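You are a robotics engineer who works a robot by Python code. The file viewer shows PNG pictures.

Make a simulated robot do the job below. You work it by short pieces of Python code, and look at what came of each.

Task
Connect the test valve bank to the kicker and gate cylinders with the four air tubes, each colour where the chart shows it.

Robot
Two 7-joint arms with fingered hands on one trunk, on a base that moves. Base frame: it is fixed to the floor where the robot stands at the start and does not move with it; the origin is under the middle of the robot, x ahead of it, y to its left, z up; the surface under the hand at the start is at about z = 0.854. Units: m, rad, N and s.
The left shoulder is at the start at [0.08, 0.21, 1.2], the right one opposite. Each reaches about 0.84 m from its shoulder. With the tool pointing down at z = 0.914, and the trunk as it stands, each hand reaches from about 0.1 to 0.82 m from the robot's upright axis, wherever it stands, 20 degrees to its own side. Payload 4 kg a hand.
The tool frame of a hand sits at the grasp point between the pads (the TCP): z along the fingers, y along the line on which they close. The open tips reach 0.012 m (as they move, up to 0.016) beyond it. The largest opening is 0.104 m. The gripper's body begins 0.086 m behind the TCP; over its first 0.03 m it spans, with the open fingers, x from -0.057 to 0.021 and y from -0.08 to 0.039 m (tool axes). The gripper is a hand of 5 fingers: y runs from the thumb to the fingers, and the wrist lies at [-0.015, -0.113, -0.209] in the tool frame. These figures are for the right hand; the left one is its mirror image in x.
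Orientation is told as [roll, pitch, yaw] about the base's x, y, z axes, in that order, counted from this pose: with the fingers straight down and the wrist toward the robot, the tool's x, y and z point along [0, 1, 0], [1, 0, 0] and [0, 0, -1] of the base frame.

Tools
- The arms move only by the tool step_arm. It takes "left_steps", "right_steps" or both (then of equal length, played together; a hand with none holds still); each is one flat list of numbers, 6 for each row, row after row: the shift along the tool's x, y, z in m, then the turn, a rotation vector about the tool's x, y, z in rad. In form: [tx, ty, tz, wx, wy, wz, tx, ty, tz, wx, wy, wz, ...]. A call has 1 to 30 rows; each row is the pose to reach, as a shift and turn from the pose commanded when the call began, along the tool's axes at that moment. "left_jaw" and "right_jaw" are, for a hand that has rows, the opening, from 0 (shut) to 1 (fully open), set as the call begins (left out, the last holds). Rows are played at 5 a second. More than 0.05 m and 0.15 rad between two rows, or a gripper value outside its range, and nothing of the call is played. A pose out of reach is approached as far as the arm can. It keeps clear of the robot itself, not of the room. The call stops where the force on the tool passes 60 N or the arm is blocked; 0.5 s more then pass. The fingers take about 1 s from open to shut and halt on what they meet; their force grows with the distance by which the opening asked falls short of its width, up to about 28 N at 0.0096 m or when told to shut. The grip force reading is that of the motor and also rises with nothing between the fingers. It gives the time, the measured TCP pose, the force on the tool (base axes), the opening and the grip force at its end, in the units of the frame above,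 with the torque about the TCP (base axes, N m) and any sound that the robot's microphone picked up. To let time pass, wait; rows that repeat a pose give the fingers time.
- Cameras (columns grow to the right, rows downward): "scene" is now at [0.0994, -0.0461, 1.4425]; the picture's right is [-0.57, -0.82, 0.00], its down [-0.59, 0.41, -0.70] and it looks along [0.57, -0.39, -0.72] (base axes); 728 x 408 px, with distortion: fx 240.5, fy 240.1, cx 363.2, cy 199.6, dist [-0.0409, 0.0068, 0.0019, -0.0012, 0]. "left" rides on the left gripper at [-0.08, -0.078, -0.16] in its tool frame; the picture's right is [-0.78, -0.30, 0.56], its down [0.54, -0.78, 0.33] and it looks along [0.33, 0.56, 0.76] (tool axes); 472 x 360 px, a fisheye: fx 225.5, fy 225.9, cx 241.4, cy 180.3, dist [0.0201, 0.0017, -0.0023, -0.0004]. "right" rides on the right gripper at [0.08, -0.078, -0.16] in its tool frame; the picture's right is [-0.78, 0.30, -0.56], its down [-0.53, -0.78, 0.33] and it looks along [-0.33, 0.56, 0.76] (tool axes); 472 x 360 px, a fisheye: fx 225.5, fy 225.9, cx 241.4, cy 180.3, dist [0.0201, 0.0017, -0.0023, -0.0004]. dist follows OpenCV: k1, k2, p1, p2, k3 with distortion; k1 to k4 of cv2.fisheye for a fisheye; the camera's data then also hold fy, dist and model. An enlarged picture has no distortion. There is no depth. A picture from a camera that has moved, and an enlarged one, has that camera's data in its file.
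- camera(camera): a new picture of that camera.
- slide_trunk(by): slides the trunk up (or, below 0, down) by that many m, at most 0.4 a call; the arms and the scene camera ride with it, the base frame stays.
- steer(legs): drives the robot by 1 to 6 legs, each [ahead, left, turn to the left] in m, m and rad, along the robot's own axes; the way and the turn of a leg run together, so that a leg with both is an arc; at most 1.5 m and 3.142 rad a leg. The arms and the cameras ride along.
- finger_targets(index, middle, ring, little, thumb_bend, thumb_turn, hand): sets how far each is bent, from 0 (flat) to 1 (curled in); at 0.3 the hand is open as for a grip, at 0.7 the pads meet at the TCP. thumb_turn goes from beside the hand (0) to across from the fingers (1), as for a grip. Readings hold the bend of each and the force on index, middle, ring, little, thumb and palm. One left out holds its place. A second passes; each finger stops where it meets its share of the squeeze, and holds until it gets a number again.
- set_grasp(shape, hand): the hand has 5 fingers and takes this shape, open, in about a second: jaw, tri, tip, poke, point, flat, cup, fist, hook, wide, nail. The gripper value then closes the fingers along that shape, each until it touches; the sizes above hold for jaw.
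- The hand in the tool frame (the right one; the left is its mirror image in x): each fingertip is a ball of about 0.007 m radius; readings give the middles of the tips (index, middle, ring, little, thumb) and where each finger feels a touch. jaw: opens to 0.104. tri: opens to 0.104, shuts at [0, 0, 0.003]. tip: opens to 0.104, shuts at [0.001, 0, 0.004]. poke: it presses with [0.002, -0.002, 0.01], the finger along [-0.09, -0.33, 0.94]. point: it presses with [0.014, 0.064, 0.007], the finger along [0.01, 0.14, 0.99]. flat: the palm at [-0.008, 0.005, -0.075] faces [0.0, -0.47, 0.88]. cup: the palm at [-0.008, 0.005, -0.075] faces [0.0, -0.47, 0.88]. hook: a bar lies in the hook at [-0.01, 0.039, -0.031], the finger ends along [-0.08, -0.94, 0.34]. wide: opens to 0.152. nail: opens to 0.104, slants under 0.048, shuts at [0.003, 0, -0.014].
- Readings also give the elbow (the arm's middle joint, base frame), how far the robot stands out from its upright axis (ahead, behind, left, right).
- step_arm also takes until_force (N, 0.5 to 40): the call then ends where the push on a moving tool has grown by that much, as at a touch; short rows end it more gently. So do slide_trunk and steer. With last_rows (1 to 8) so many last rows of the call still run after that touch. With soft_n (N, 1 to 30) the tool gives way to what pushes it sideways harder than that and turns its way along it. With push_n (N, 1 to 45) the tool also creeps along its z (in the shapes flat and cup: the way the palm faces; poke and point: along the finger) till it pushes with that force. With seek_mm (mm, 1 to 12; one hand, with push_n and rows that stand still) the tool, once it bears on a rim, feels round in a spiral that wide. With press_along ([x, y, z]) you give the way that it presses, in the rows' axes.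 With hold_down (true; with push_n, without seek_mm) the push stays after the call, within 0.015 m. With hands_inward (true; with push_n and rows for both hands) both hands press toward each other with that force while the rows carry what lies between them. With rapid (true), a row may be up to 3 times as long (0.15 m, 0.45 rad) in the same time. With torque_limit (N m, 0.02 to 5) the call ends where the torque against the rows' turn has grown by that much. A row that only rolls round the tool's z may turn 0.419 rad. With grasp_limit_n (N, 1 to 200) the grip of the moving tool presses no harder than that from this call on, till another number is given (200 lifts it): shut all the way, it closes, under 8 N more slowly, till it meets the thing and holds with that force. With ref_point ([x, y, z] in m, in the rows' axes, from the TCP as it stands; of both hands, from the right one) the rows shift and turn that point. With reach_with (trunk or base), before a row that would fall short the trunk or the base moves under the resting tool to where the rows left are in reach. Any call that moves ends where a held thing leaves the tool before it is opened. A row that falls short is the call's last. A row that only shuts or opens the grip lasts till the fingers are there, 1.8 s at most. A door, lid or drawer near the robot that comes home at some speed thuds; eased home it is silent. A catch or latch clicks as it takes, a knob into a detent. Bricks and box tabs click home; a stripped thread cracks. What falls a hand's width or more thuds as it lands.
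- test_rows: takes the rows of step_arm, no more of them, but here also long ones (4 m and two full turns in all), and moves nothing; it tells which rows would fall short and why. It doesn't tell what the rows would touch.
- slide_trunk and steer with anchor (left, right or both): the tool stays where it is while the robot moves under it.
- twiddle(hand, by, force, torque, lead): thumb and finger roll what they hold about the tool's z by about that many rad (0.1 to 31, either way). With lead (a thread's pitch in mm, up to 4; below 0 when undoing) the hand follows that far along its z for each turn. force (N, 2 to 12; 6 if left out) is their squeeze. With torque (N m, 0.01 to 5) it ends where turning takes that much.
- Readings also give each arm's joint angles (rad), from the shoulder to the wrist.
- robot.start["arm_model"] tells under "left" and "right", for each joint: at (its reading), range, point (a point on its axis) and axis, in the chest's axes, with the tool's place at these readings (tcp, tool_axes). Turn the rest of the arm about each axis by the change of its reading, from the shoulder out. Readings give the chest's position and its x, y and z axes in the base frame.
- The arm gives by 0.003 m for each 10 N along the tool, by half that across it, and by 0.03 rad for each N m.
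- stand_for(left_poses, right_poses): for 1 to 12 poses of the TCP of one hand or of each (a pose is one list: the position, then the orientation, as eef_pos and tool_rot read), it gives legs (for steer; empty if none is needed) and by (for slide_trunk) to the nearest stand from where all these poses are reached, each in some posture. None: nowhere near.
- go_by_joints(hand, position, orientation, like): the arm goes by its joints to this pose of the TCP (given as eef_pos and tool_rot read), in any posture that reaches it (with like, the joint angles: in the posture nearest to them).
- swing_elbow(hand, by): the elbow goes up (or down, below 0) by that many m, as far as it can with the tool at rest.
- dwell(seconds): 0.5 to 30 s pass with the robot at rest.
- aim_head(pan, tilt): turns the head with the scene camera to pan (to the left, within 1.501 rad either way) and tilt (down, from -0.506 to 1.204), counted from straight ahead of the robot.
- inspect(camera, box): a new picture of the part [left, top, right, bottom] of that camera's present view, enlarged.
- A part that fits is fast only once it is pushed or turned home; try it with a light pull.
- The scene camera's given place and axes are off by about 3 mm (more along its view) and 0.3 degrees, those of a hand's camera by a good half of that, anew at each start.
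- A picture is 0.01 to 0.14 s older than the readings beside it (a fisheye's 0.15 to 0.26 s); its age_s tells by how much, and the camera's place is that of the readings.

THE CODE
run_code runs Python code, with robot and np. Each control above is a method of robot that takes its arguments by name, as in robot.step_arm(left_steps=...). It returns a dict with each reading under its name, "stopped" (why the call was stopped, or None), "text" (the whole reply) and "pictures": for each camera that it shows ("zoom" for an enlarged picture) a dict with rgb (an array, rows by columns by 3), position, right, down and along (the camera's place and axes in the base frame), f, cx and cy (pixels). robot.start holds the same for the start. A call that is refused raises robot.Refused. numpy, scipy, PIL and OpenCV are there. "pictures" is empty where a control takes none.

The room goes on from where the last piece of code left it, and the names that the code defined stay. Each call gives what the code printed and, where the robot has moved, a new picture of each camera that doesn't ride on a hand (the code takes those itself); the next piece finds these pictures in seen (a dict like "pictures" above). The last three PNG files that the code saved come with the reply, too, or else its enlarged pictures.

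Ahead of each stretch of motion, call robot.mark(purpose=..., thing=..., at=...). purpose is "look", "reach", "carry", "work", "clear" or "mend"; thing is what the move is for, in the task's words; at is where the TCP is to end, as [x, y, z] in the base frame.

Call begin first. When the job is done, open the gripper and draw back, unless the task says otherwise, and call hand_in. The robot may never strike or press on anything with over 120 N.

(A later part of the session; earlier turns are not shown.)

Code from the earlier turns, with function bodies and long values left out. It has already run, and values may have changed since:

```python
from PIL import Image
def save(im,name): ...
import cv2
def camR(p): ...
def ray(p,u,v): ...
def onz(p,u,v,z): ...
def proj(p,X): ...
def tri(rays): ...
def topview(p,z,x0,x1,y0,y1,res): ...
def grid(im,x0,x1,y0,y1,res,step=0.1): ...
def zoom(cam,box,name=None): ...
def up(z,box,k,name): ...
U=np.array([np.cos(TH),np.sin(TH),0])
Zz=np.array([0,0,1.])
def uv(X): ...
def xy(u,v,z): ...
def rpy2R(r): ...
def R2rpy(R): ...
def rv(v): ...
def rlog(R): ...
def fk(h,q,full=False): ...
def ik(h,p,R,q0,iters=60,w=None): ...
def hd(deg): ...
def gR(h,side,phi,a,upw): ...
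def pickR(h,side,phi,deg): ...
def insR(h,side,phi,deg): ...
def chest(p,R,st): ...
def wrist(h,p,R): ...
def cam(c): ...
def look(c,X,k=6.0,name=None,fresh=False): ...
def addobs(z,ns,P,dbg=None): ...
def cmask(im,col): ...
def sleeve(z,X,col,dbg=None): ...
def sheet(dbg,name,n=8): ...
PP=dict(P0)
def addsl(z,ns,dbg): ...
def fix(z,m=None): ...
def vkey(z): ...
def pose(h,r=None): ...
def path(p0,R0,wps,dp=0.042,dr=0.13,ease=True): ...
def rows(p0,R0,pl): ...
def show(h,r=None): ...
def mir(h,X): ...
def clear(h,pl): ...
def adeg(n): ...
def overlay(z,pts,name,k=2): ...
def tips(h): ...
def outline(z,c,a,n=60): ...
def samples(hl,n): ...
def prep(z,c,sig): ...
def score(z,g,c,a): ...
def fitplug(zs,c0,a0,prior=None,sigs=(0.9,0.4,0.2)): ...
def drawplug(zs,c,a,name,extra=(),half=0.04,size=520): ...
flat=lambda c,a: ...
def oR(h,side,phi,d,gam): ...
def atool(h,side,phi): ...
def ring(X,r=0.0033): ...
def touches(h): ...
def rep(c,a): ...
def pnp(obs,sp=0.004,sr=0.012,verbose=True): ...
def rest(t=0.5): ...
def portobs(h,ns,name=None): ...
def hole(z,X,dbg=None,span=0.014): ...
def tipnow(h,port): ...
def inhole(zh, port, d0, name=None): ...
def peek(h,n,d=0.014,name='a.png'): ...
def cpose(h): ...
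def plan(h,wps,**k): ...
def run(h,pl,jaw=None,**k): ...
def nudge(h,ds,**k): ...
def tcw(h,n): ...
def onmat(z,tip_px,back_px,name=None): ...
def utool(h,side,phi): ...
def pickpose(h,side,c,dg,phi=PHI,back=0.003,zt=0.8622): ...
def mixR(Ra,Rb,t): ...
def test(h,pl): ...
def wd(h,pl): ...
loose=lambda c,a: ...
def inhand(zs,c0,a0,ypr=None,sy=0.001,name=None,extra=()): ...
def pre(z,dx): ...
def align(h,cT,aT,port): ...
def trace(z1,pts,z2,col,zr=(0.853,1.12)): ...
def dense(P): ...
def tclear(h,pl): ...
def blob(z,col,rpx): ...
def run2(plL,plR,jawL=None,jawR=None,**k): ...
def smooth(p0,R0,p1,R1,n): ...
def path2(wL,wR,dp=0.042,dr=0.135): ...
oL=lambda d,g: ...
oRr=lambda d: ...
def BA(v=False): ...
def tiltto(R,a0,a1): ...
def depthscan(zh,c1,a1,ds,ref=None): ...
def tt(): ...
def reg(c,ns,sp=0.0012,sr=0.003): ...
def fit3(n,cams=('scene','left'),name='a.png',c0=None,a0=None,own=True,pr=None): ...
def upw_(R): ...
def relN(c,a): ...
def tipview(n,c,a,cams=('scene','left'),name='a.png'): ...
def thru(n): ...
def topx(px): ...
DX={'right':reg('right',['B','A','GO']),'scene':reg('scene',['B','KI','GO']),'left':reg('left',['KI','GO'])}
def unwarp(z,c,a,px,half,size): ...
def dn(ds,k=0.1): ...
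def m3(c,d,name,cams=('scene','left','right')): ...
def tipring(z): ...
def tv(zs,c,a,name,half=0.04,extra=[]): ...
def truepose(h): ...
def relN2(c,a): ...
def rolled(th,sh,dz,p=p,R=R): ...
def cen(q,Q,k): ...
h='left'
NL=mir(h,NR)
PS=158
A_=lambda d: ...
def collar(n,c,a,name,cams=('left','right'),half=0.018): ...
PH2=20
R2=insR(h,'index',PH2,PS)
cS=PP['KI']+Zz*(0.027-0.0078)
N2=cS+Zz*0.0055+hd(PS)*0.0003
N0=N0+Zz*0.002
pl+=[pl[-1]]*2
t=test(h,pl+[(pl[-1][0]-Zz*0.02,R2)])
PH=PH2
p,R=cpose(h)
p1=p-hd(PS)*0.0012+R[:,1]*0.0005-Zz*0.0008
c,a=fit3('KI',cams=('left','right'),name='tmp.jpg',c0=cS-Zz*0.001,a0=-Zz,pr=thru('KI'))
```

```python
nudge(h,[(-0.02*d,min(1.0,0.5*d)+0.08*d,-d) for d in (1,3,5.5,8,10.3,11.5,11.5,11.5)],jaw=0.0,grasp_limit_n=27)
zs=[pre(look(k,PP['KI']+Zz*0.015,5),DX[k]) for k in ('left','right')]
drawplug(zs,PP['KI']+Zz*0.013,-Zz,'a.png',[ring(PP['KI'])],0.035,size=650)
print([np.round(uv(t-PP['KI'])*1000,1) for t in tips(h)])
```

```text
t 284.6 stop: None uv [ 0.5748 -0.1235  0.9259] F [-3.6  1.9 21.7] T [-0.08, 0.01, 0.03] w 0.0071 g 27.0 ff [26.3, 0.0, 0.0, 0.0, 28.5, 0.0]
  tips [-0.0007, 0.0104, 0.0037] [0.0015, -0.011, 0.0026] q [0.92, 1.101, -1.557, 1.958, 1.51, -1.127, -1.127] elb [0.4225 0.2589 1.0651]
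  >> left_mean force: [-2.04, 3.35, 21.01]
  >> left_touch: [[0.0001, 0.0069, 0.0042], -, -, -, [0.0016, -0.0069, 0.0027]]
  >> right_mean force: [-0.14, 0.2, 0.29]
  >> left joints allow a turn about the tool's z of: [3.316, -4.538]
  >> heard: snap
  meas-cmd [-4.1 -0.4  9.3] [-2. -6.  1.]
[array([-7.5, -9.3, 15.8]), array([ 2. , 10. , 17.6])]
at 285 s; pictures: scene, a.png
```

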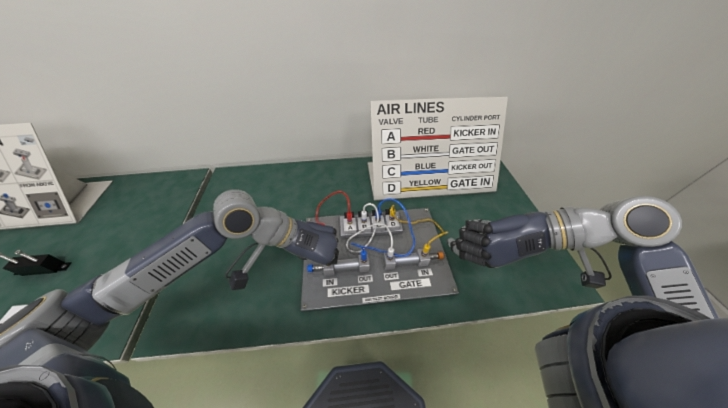

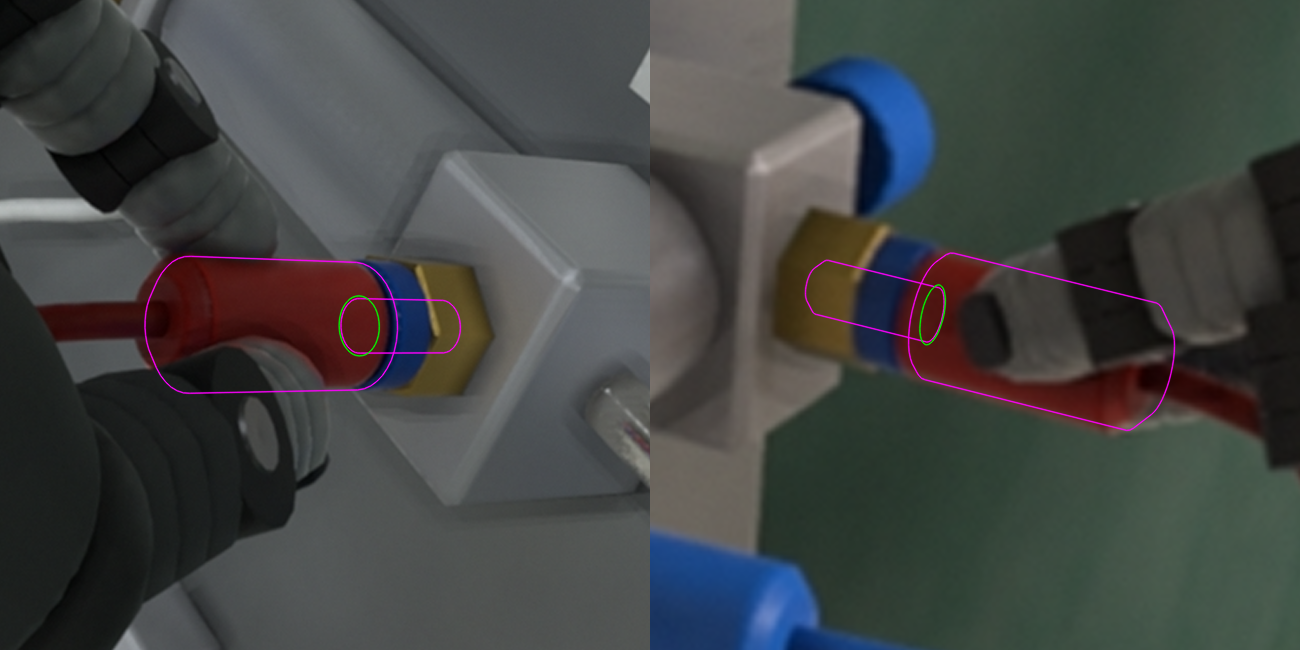

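```python
pm,Rm=pose(h);pc,Rc=cpose(h)
p0=pm+Zz*0.0005+U*0.002
RPk=insR('left','index',45,145);pPk=xy(0.53,0.0,1.05)
rel=[(0.3*pc+0.7*p0,Rc),(p0,Rc),(p0,Rc),(p0+hd(PS)*0.003+Zz*0.001,Rc)]
out=path(*rel[-1],[(p0+hd(PS)*0.025+Zz*0.018,mixR(Rc,RPk,0.05)),(xy(0.535,-0.075,1.0),mixR(Rc,RPk,0.5)),(pPk,RPk)],dr=0.11,dp=0.038)
pl=rel+out+[out[-1]]*2
clear(h,pl);tclear(h,pl);wd(h,pl);t=test(h,pl);print(t);assert t.startswith('every row')
robot.mark(purpose='clear',thing='red tube at KICKER IN',at=list(map(float,pPk)))
run(h,pl,jaw=0.26)
z=look('scene',xy(0.69,-0.27,0.92),2.3,'a.png')
z=look('left',xy(0.64,-0.23,0.92),3.2,'b.png')
z=look('right',xy(0.64,-0.24,0.92),2.8,'c.png')
```

```text
13 rows {'table': (0.088, 'idxPIP', 0), 'wall': (0.404, 'wrist', 0), 'chart': (0.238, 'litMCP', 0), 'valves': (0.094, 'ringDIP', 0), 'cyl': (0.033, 'idxPIP', 0)}
 tube blue (0.04, 'midPIP', 0)
 tube yellow (0.174, 'litMCP', 0)
 tube white (0.072, 'idxtip', 0)
 tube red (0.113, 'litDIP', 0)
wrist-shoulder [0.3, 0.3, 0.3, 0.3, 0.28, 0.26, 0.24, 0.23, 0.23, 0.24, 0.25, 0.25, 0.25]
every row is in reach
left fingertips at the last pose, as now bent (base frame): [[0.49, -0.186, 1.048], [0.478, -0.148, 1.098], [0.483, -0.153, 1.116], [0.488, -0.156, 1.127], [0.508, -0.175, 1.051]]
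t 287.3 stop: None uv [0.5287 0.0014 1.0515] F [0.4 0.3 0.4] T [0.0, 0.01, 0.0] w 0.0265 g 0.1 ff [0.0, 0.1, 0.0, 0.1, 0.1, 0.0]
  tips [0.0002, 0.0203, 0.0039] [-0.0001, -0.0225, 0.0029] q [1.567, 1.07, -1.22, 2.162, 2.065, -1.477, -1.843] elb [0.2569 0.2965 1.0502]
  >> left_mean force: [0.16, 0.38, 0.61]
  >> right_mean force: [-0.12, -0.26, 0.02]
  >> left joints allow a turn about the tool's z of: [2.269, -1.571]
  meas-cmd [-1.3  1.4  1.5] [ 2. -8. -3.]
at 287 s; pictures: scene, a.png, b.png, c.png
```

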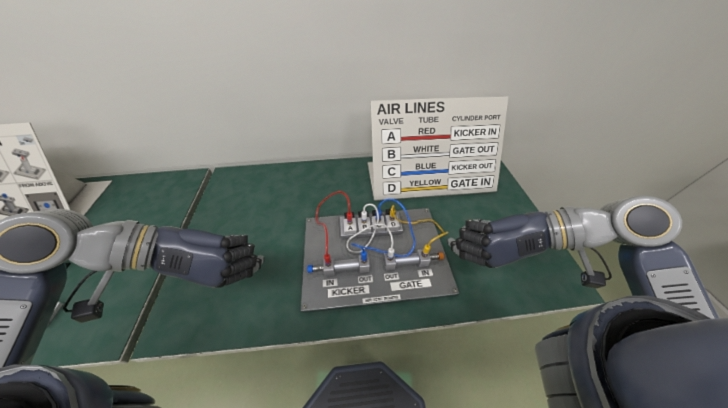

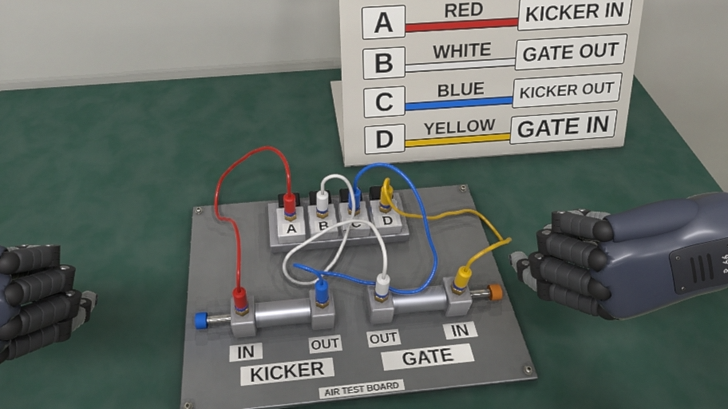

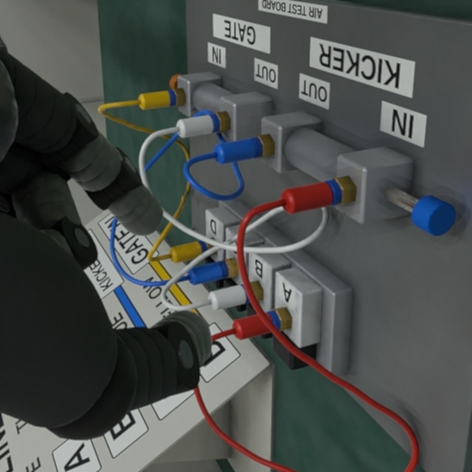

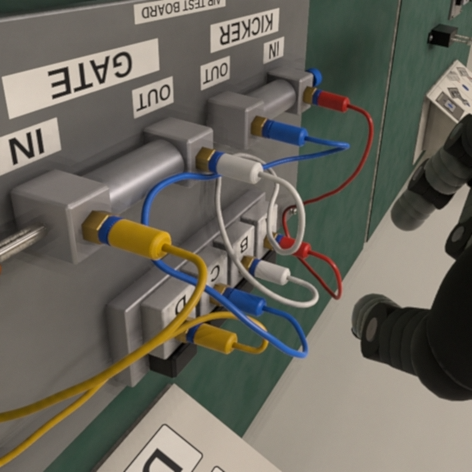

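```python
names=['A','B','C','D','KI','KO','GO','GI']
for k,fn in (('left','a.png'),('right','b.png')):
    ims=[]
    for n in names:
        z=look(k,PP[n]+Zz*0.008,6);zz=fix(z);X=PP[n]+Zz*0.008;u=proj(zz,X)[0];u2=proj(zz,X+Zz*0.01)[0];d=u2-u
        w=0.026*z['f']/((X-zz['position'])@zz['along']);S=360;kk=S/(2*w)
        th=np.degrees(np.arctan2(d[0],-d[1]))
        M=cv2.getRotationMatrix2D((float(u[0]),float(u[1])),th,kk);M[:,2]+=np.array([S/2,S/2])-u
        im=cv2.warpAffine(z['rgb'],M,(S,S),flags=cv2.INTER_CUBIC);im=np.clip(255*(im/255.)**0.75,0,255).astype(np.uint8)
        for hl in outline(zz,PP[n]+Zz*0.013,-Zz)[:1]:
            q=hl@M[:,:2].T+M[:,2];cv2.polylines(im,[np.round(q*8).astype(np.int32)],True,(255,0,255),1,cv2.LINE_AA,3)
        cv2.putText(im,n,(8,28),0,0.9,(255,255,0),2);ims.append(im)
    save(np.vstack([np.hstack(ims[:4]),np.hstack(ims[4:])]),fn)
z=look('scene',xy(0.66,-0.24,0.92),4,'c.png')
```

```text
at 287 s; pictures: a.png, b.png, c.png
```

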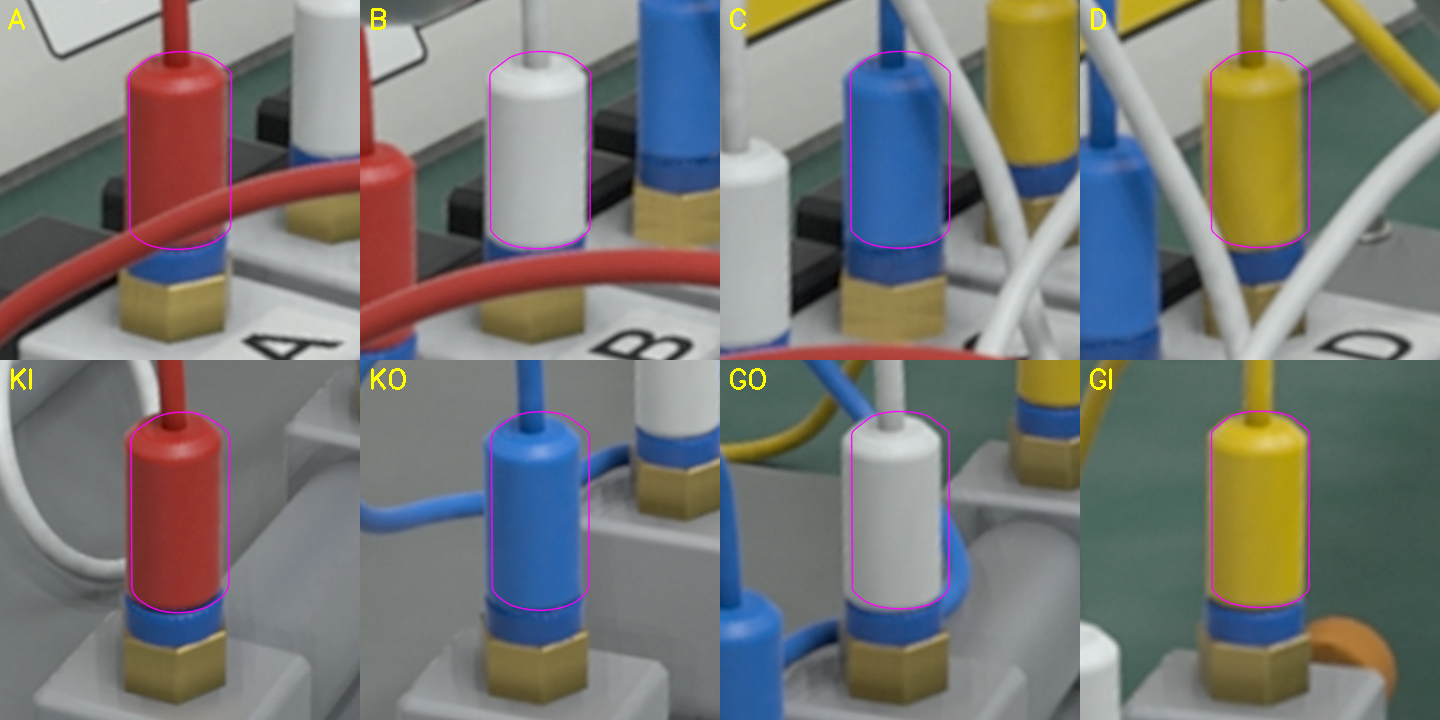

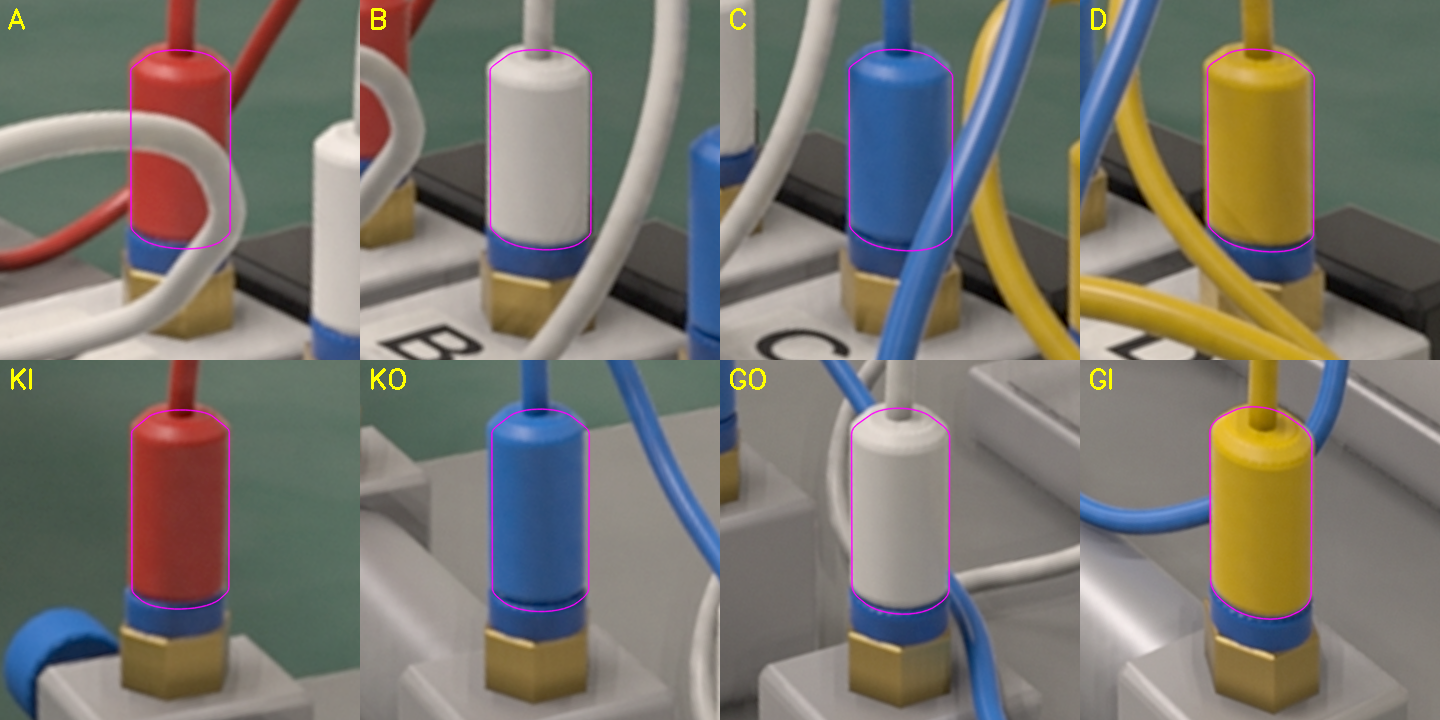

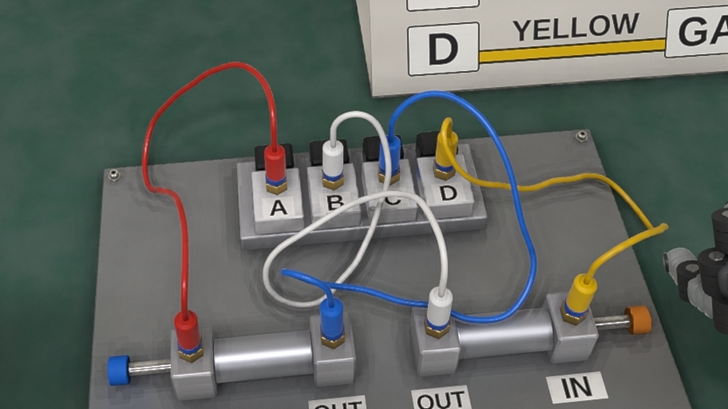

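```python
pL,RL=cpose('left');pR,RR=cpose('right')
dL=xy(-0.01,0.05,0.03);dR=xy(-0.01,-0.05,0.03)
fs=(0.12,0.38,0.65,0.88,1,1)
plL=[(pL+dL*f,RL) for f in fs];plR=[(pR+dR*f,RR) for f in fs]
t=run2(plL,plR,test=True);print(t);assert t.startswith('every row')
robot.mark(purpose='clear',thing='air tubes, job done',at=list(map(float,plL[-1][0])))
run2(plL,plR,jawL=1.0,jawR=1.0)
z=look('scene',xy(0.70,-0.29,0.93),2.2,'a.png')
z=look('right',xy(0.64,-0.24,0.92),3.2,'b.png')
Image.fromarray(np.vstack([robot.start['pictures']['scene']['rgb'],cam('scene')['rgb']])).save('c.png')
```

```text
every row is in reach
left fingertips at the last pose, as now bent (base frame): [[0.488, -0.142, 1.078], [0.491, -0.103, 1.12], [0.497, -0.107, 1.138], [0.5, -0.109, 1.151], [0.523, -0.117, 1.079]]
right fingertips at the last pose, as now bent (base frame): [[0.339, -0.568, 1.077], [0.308, -0.599, 1.115], [0.31, -0.602, 1.133], [0.312, -0.603, 1.145], [0.346, -0.609, 1.079]]
t 288.8 stop: None uv [0.519  0.0487 1.0829] F [-0.1  0.7  0.1] T [0.0, -0.01, 0.0] w 0.1041 g 0.1 ff [0.0, 0.0, 0.0, 0.0, 0.0, 0.0]
  tips [-0.0001, 0.0574, 0.0026] [-0.0004, -0.0597, 0.0026] q [1.639, 1.136, -1.087, 2.068, 2.225, -1.628, -1.895] elb [0.2372 0.3015 1.0675]
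  >> left joints allow a turn about the tool's z of: [2.094, -1.745]
  >> right joints allow a turn about the tool's z of: [2.094, -1.745]
t 288.8 stop: None uv [ 0.5187 -0.4392  1.0797] F [-0.2  0.7 -0.4] T [-0.01, -0.01, 0.03] w 0.0965 g 0.0 ff [0.1, 0.1, 0.0, 0.0, 0.0, 0.1]
  tips [0.0006, 0.0568, 0.0029] [0.0001, -0.06, 0.0016] q [1.782, 0.963, -1.042, 2.014, 2.199, -1.719, -2.061] elb [ 0.2041 -0.6162  1.0204]
  >> left joints allow a turn about the tool's z of: [2.094, -1.745]
  >> right joints allow a turn about the tool's z of: [2.094, -1.745]
at 290 s; pictures: scene, a.png, b.png, c.png
```

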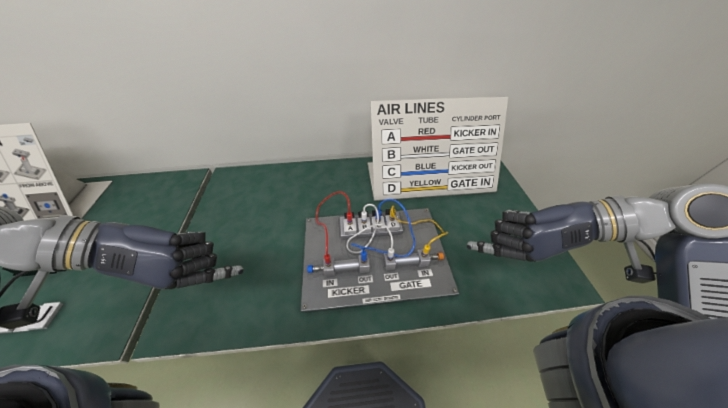

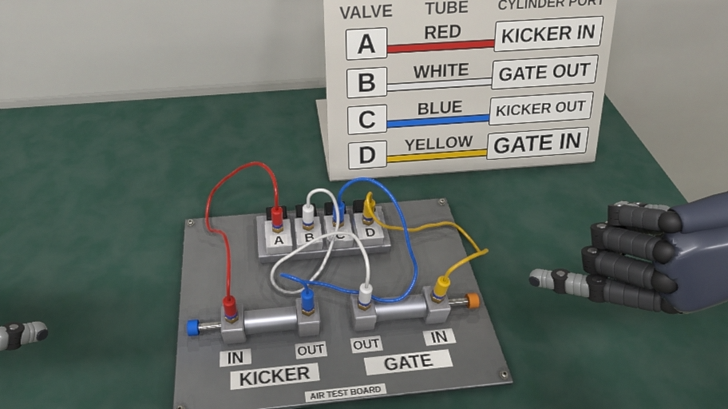

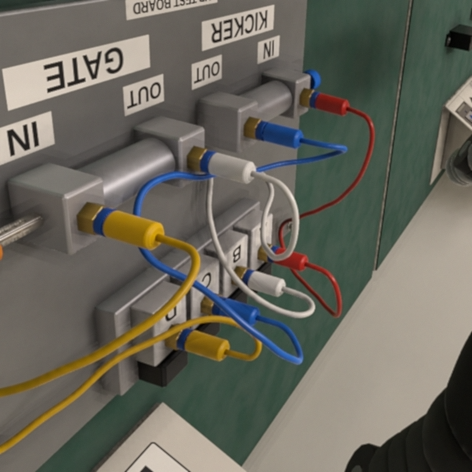

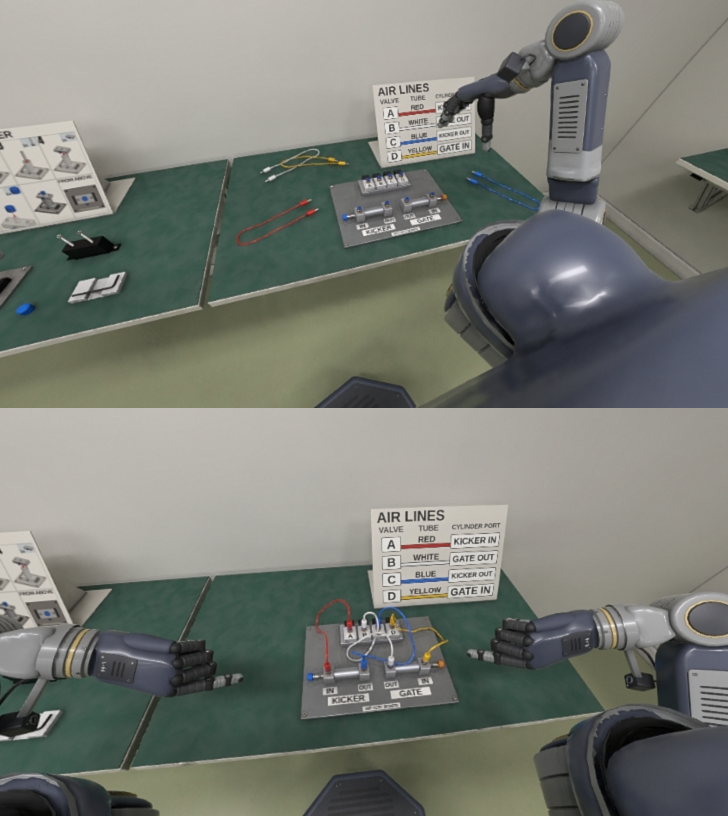

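Request:
hand_in()

```text
Handed in.
```

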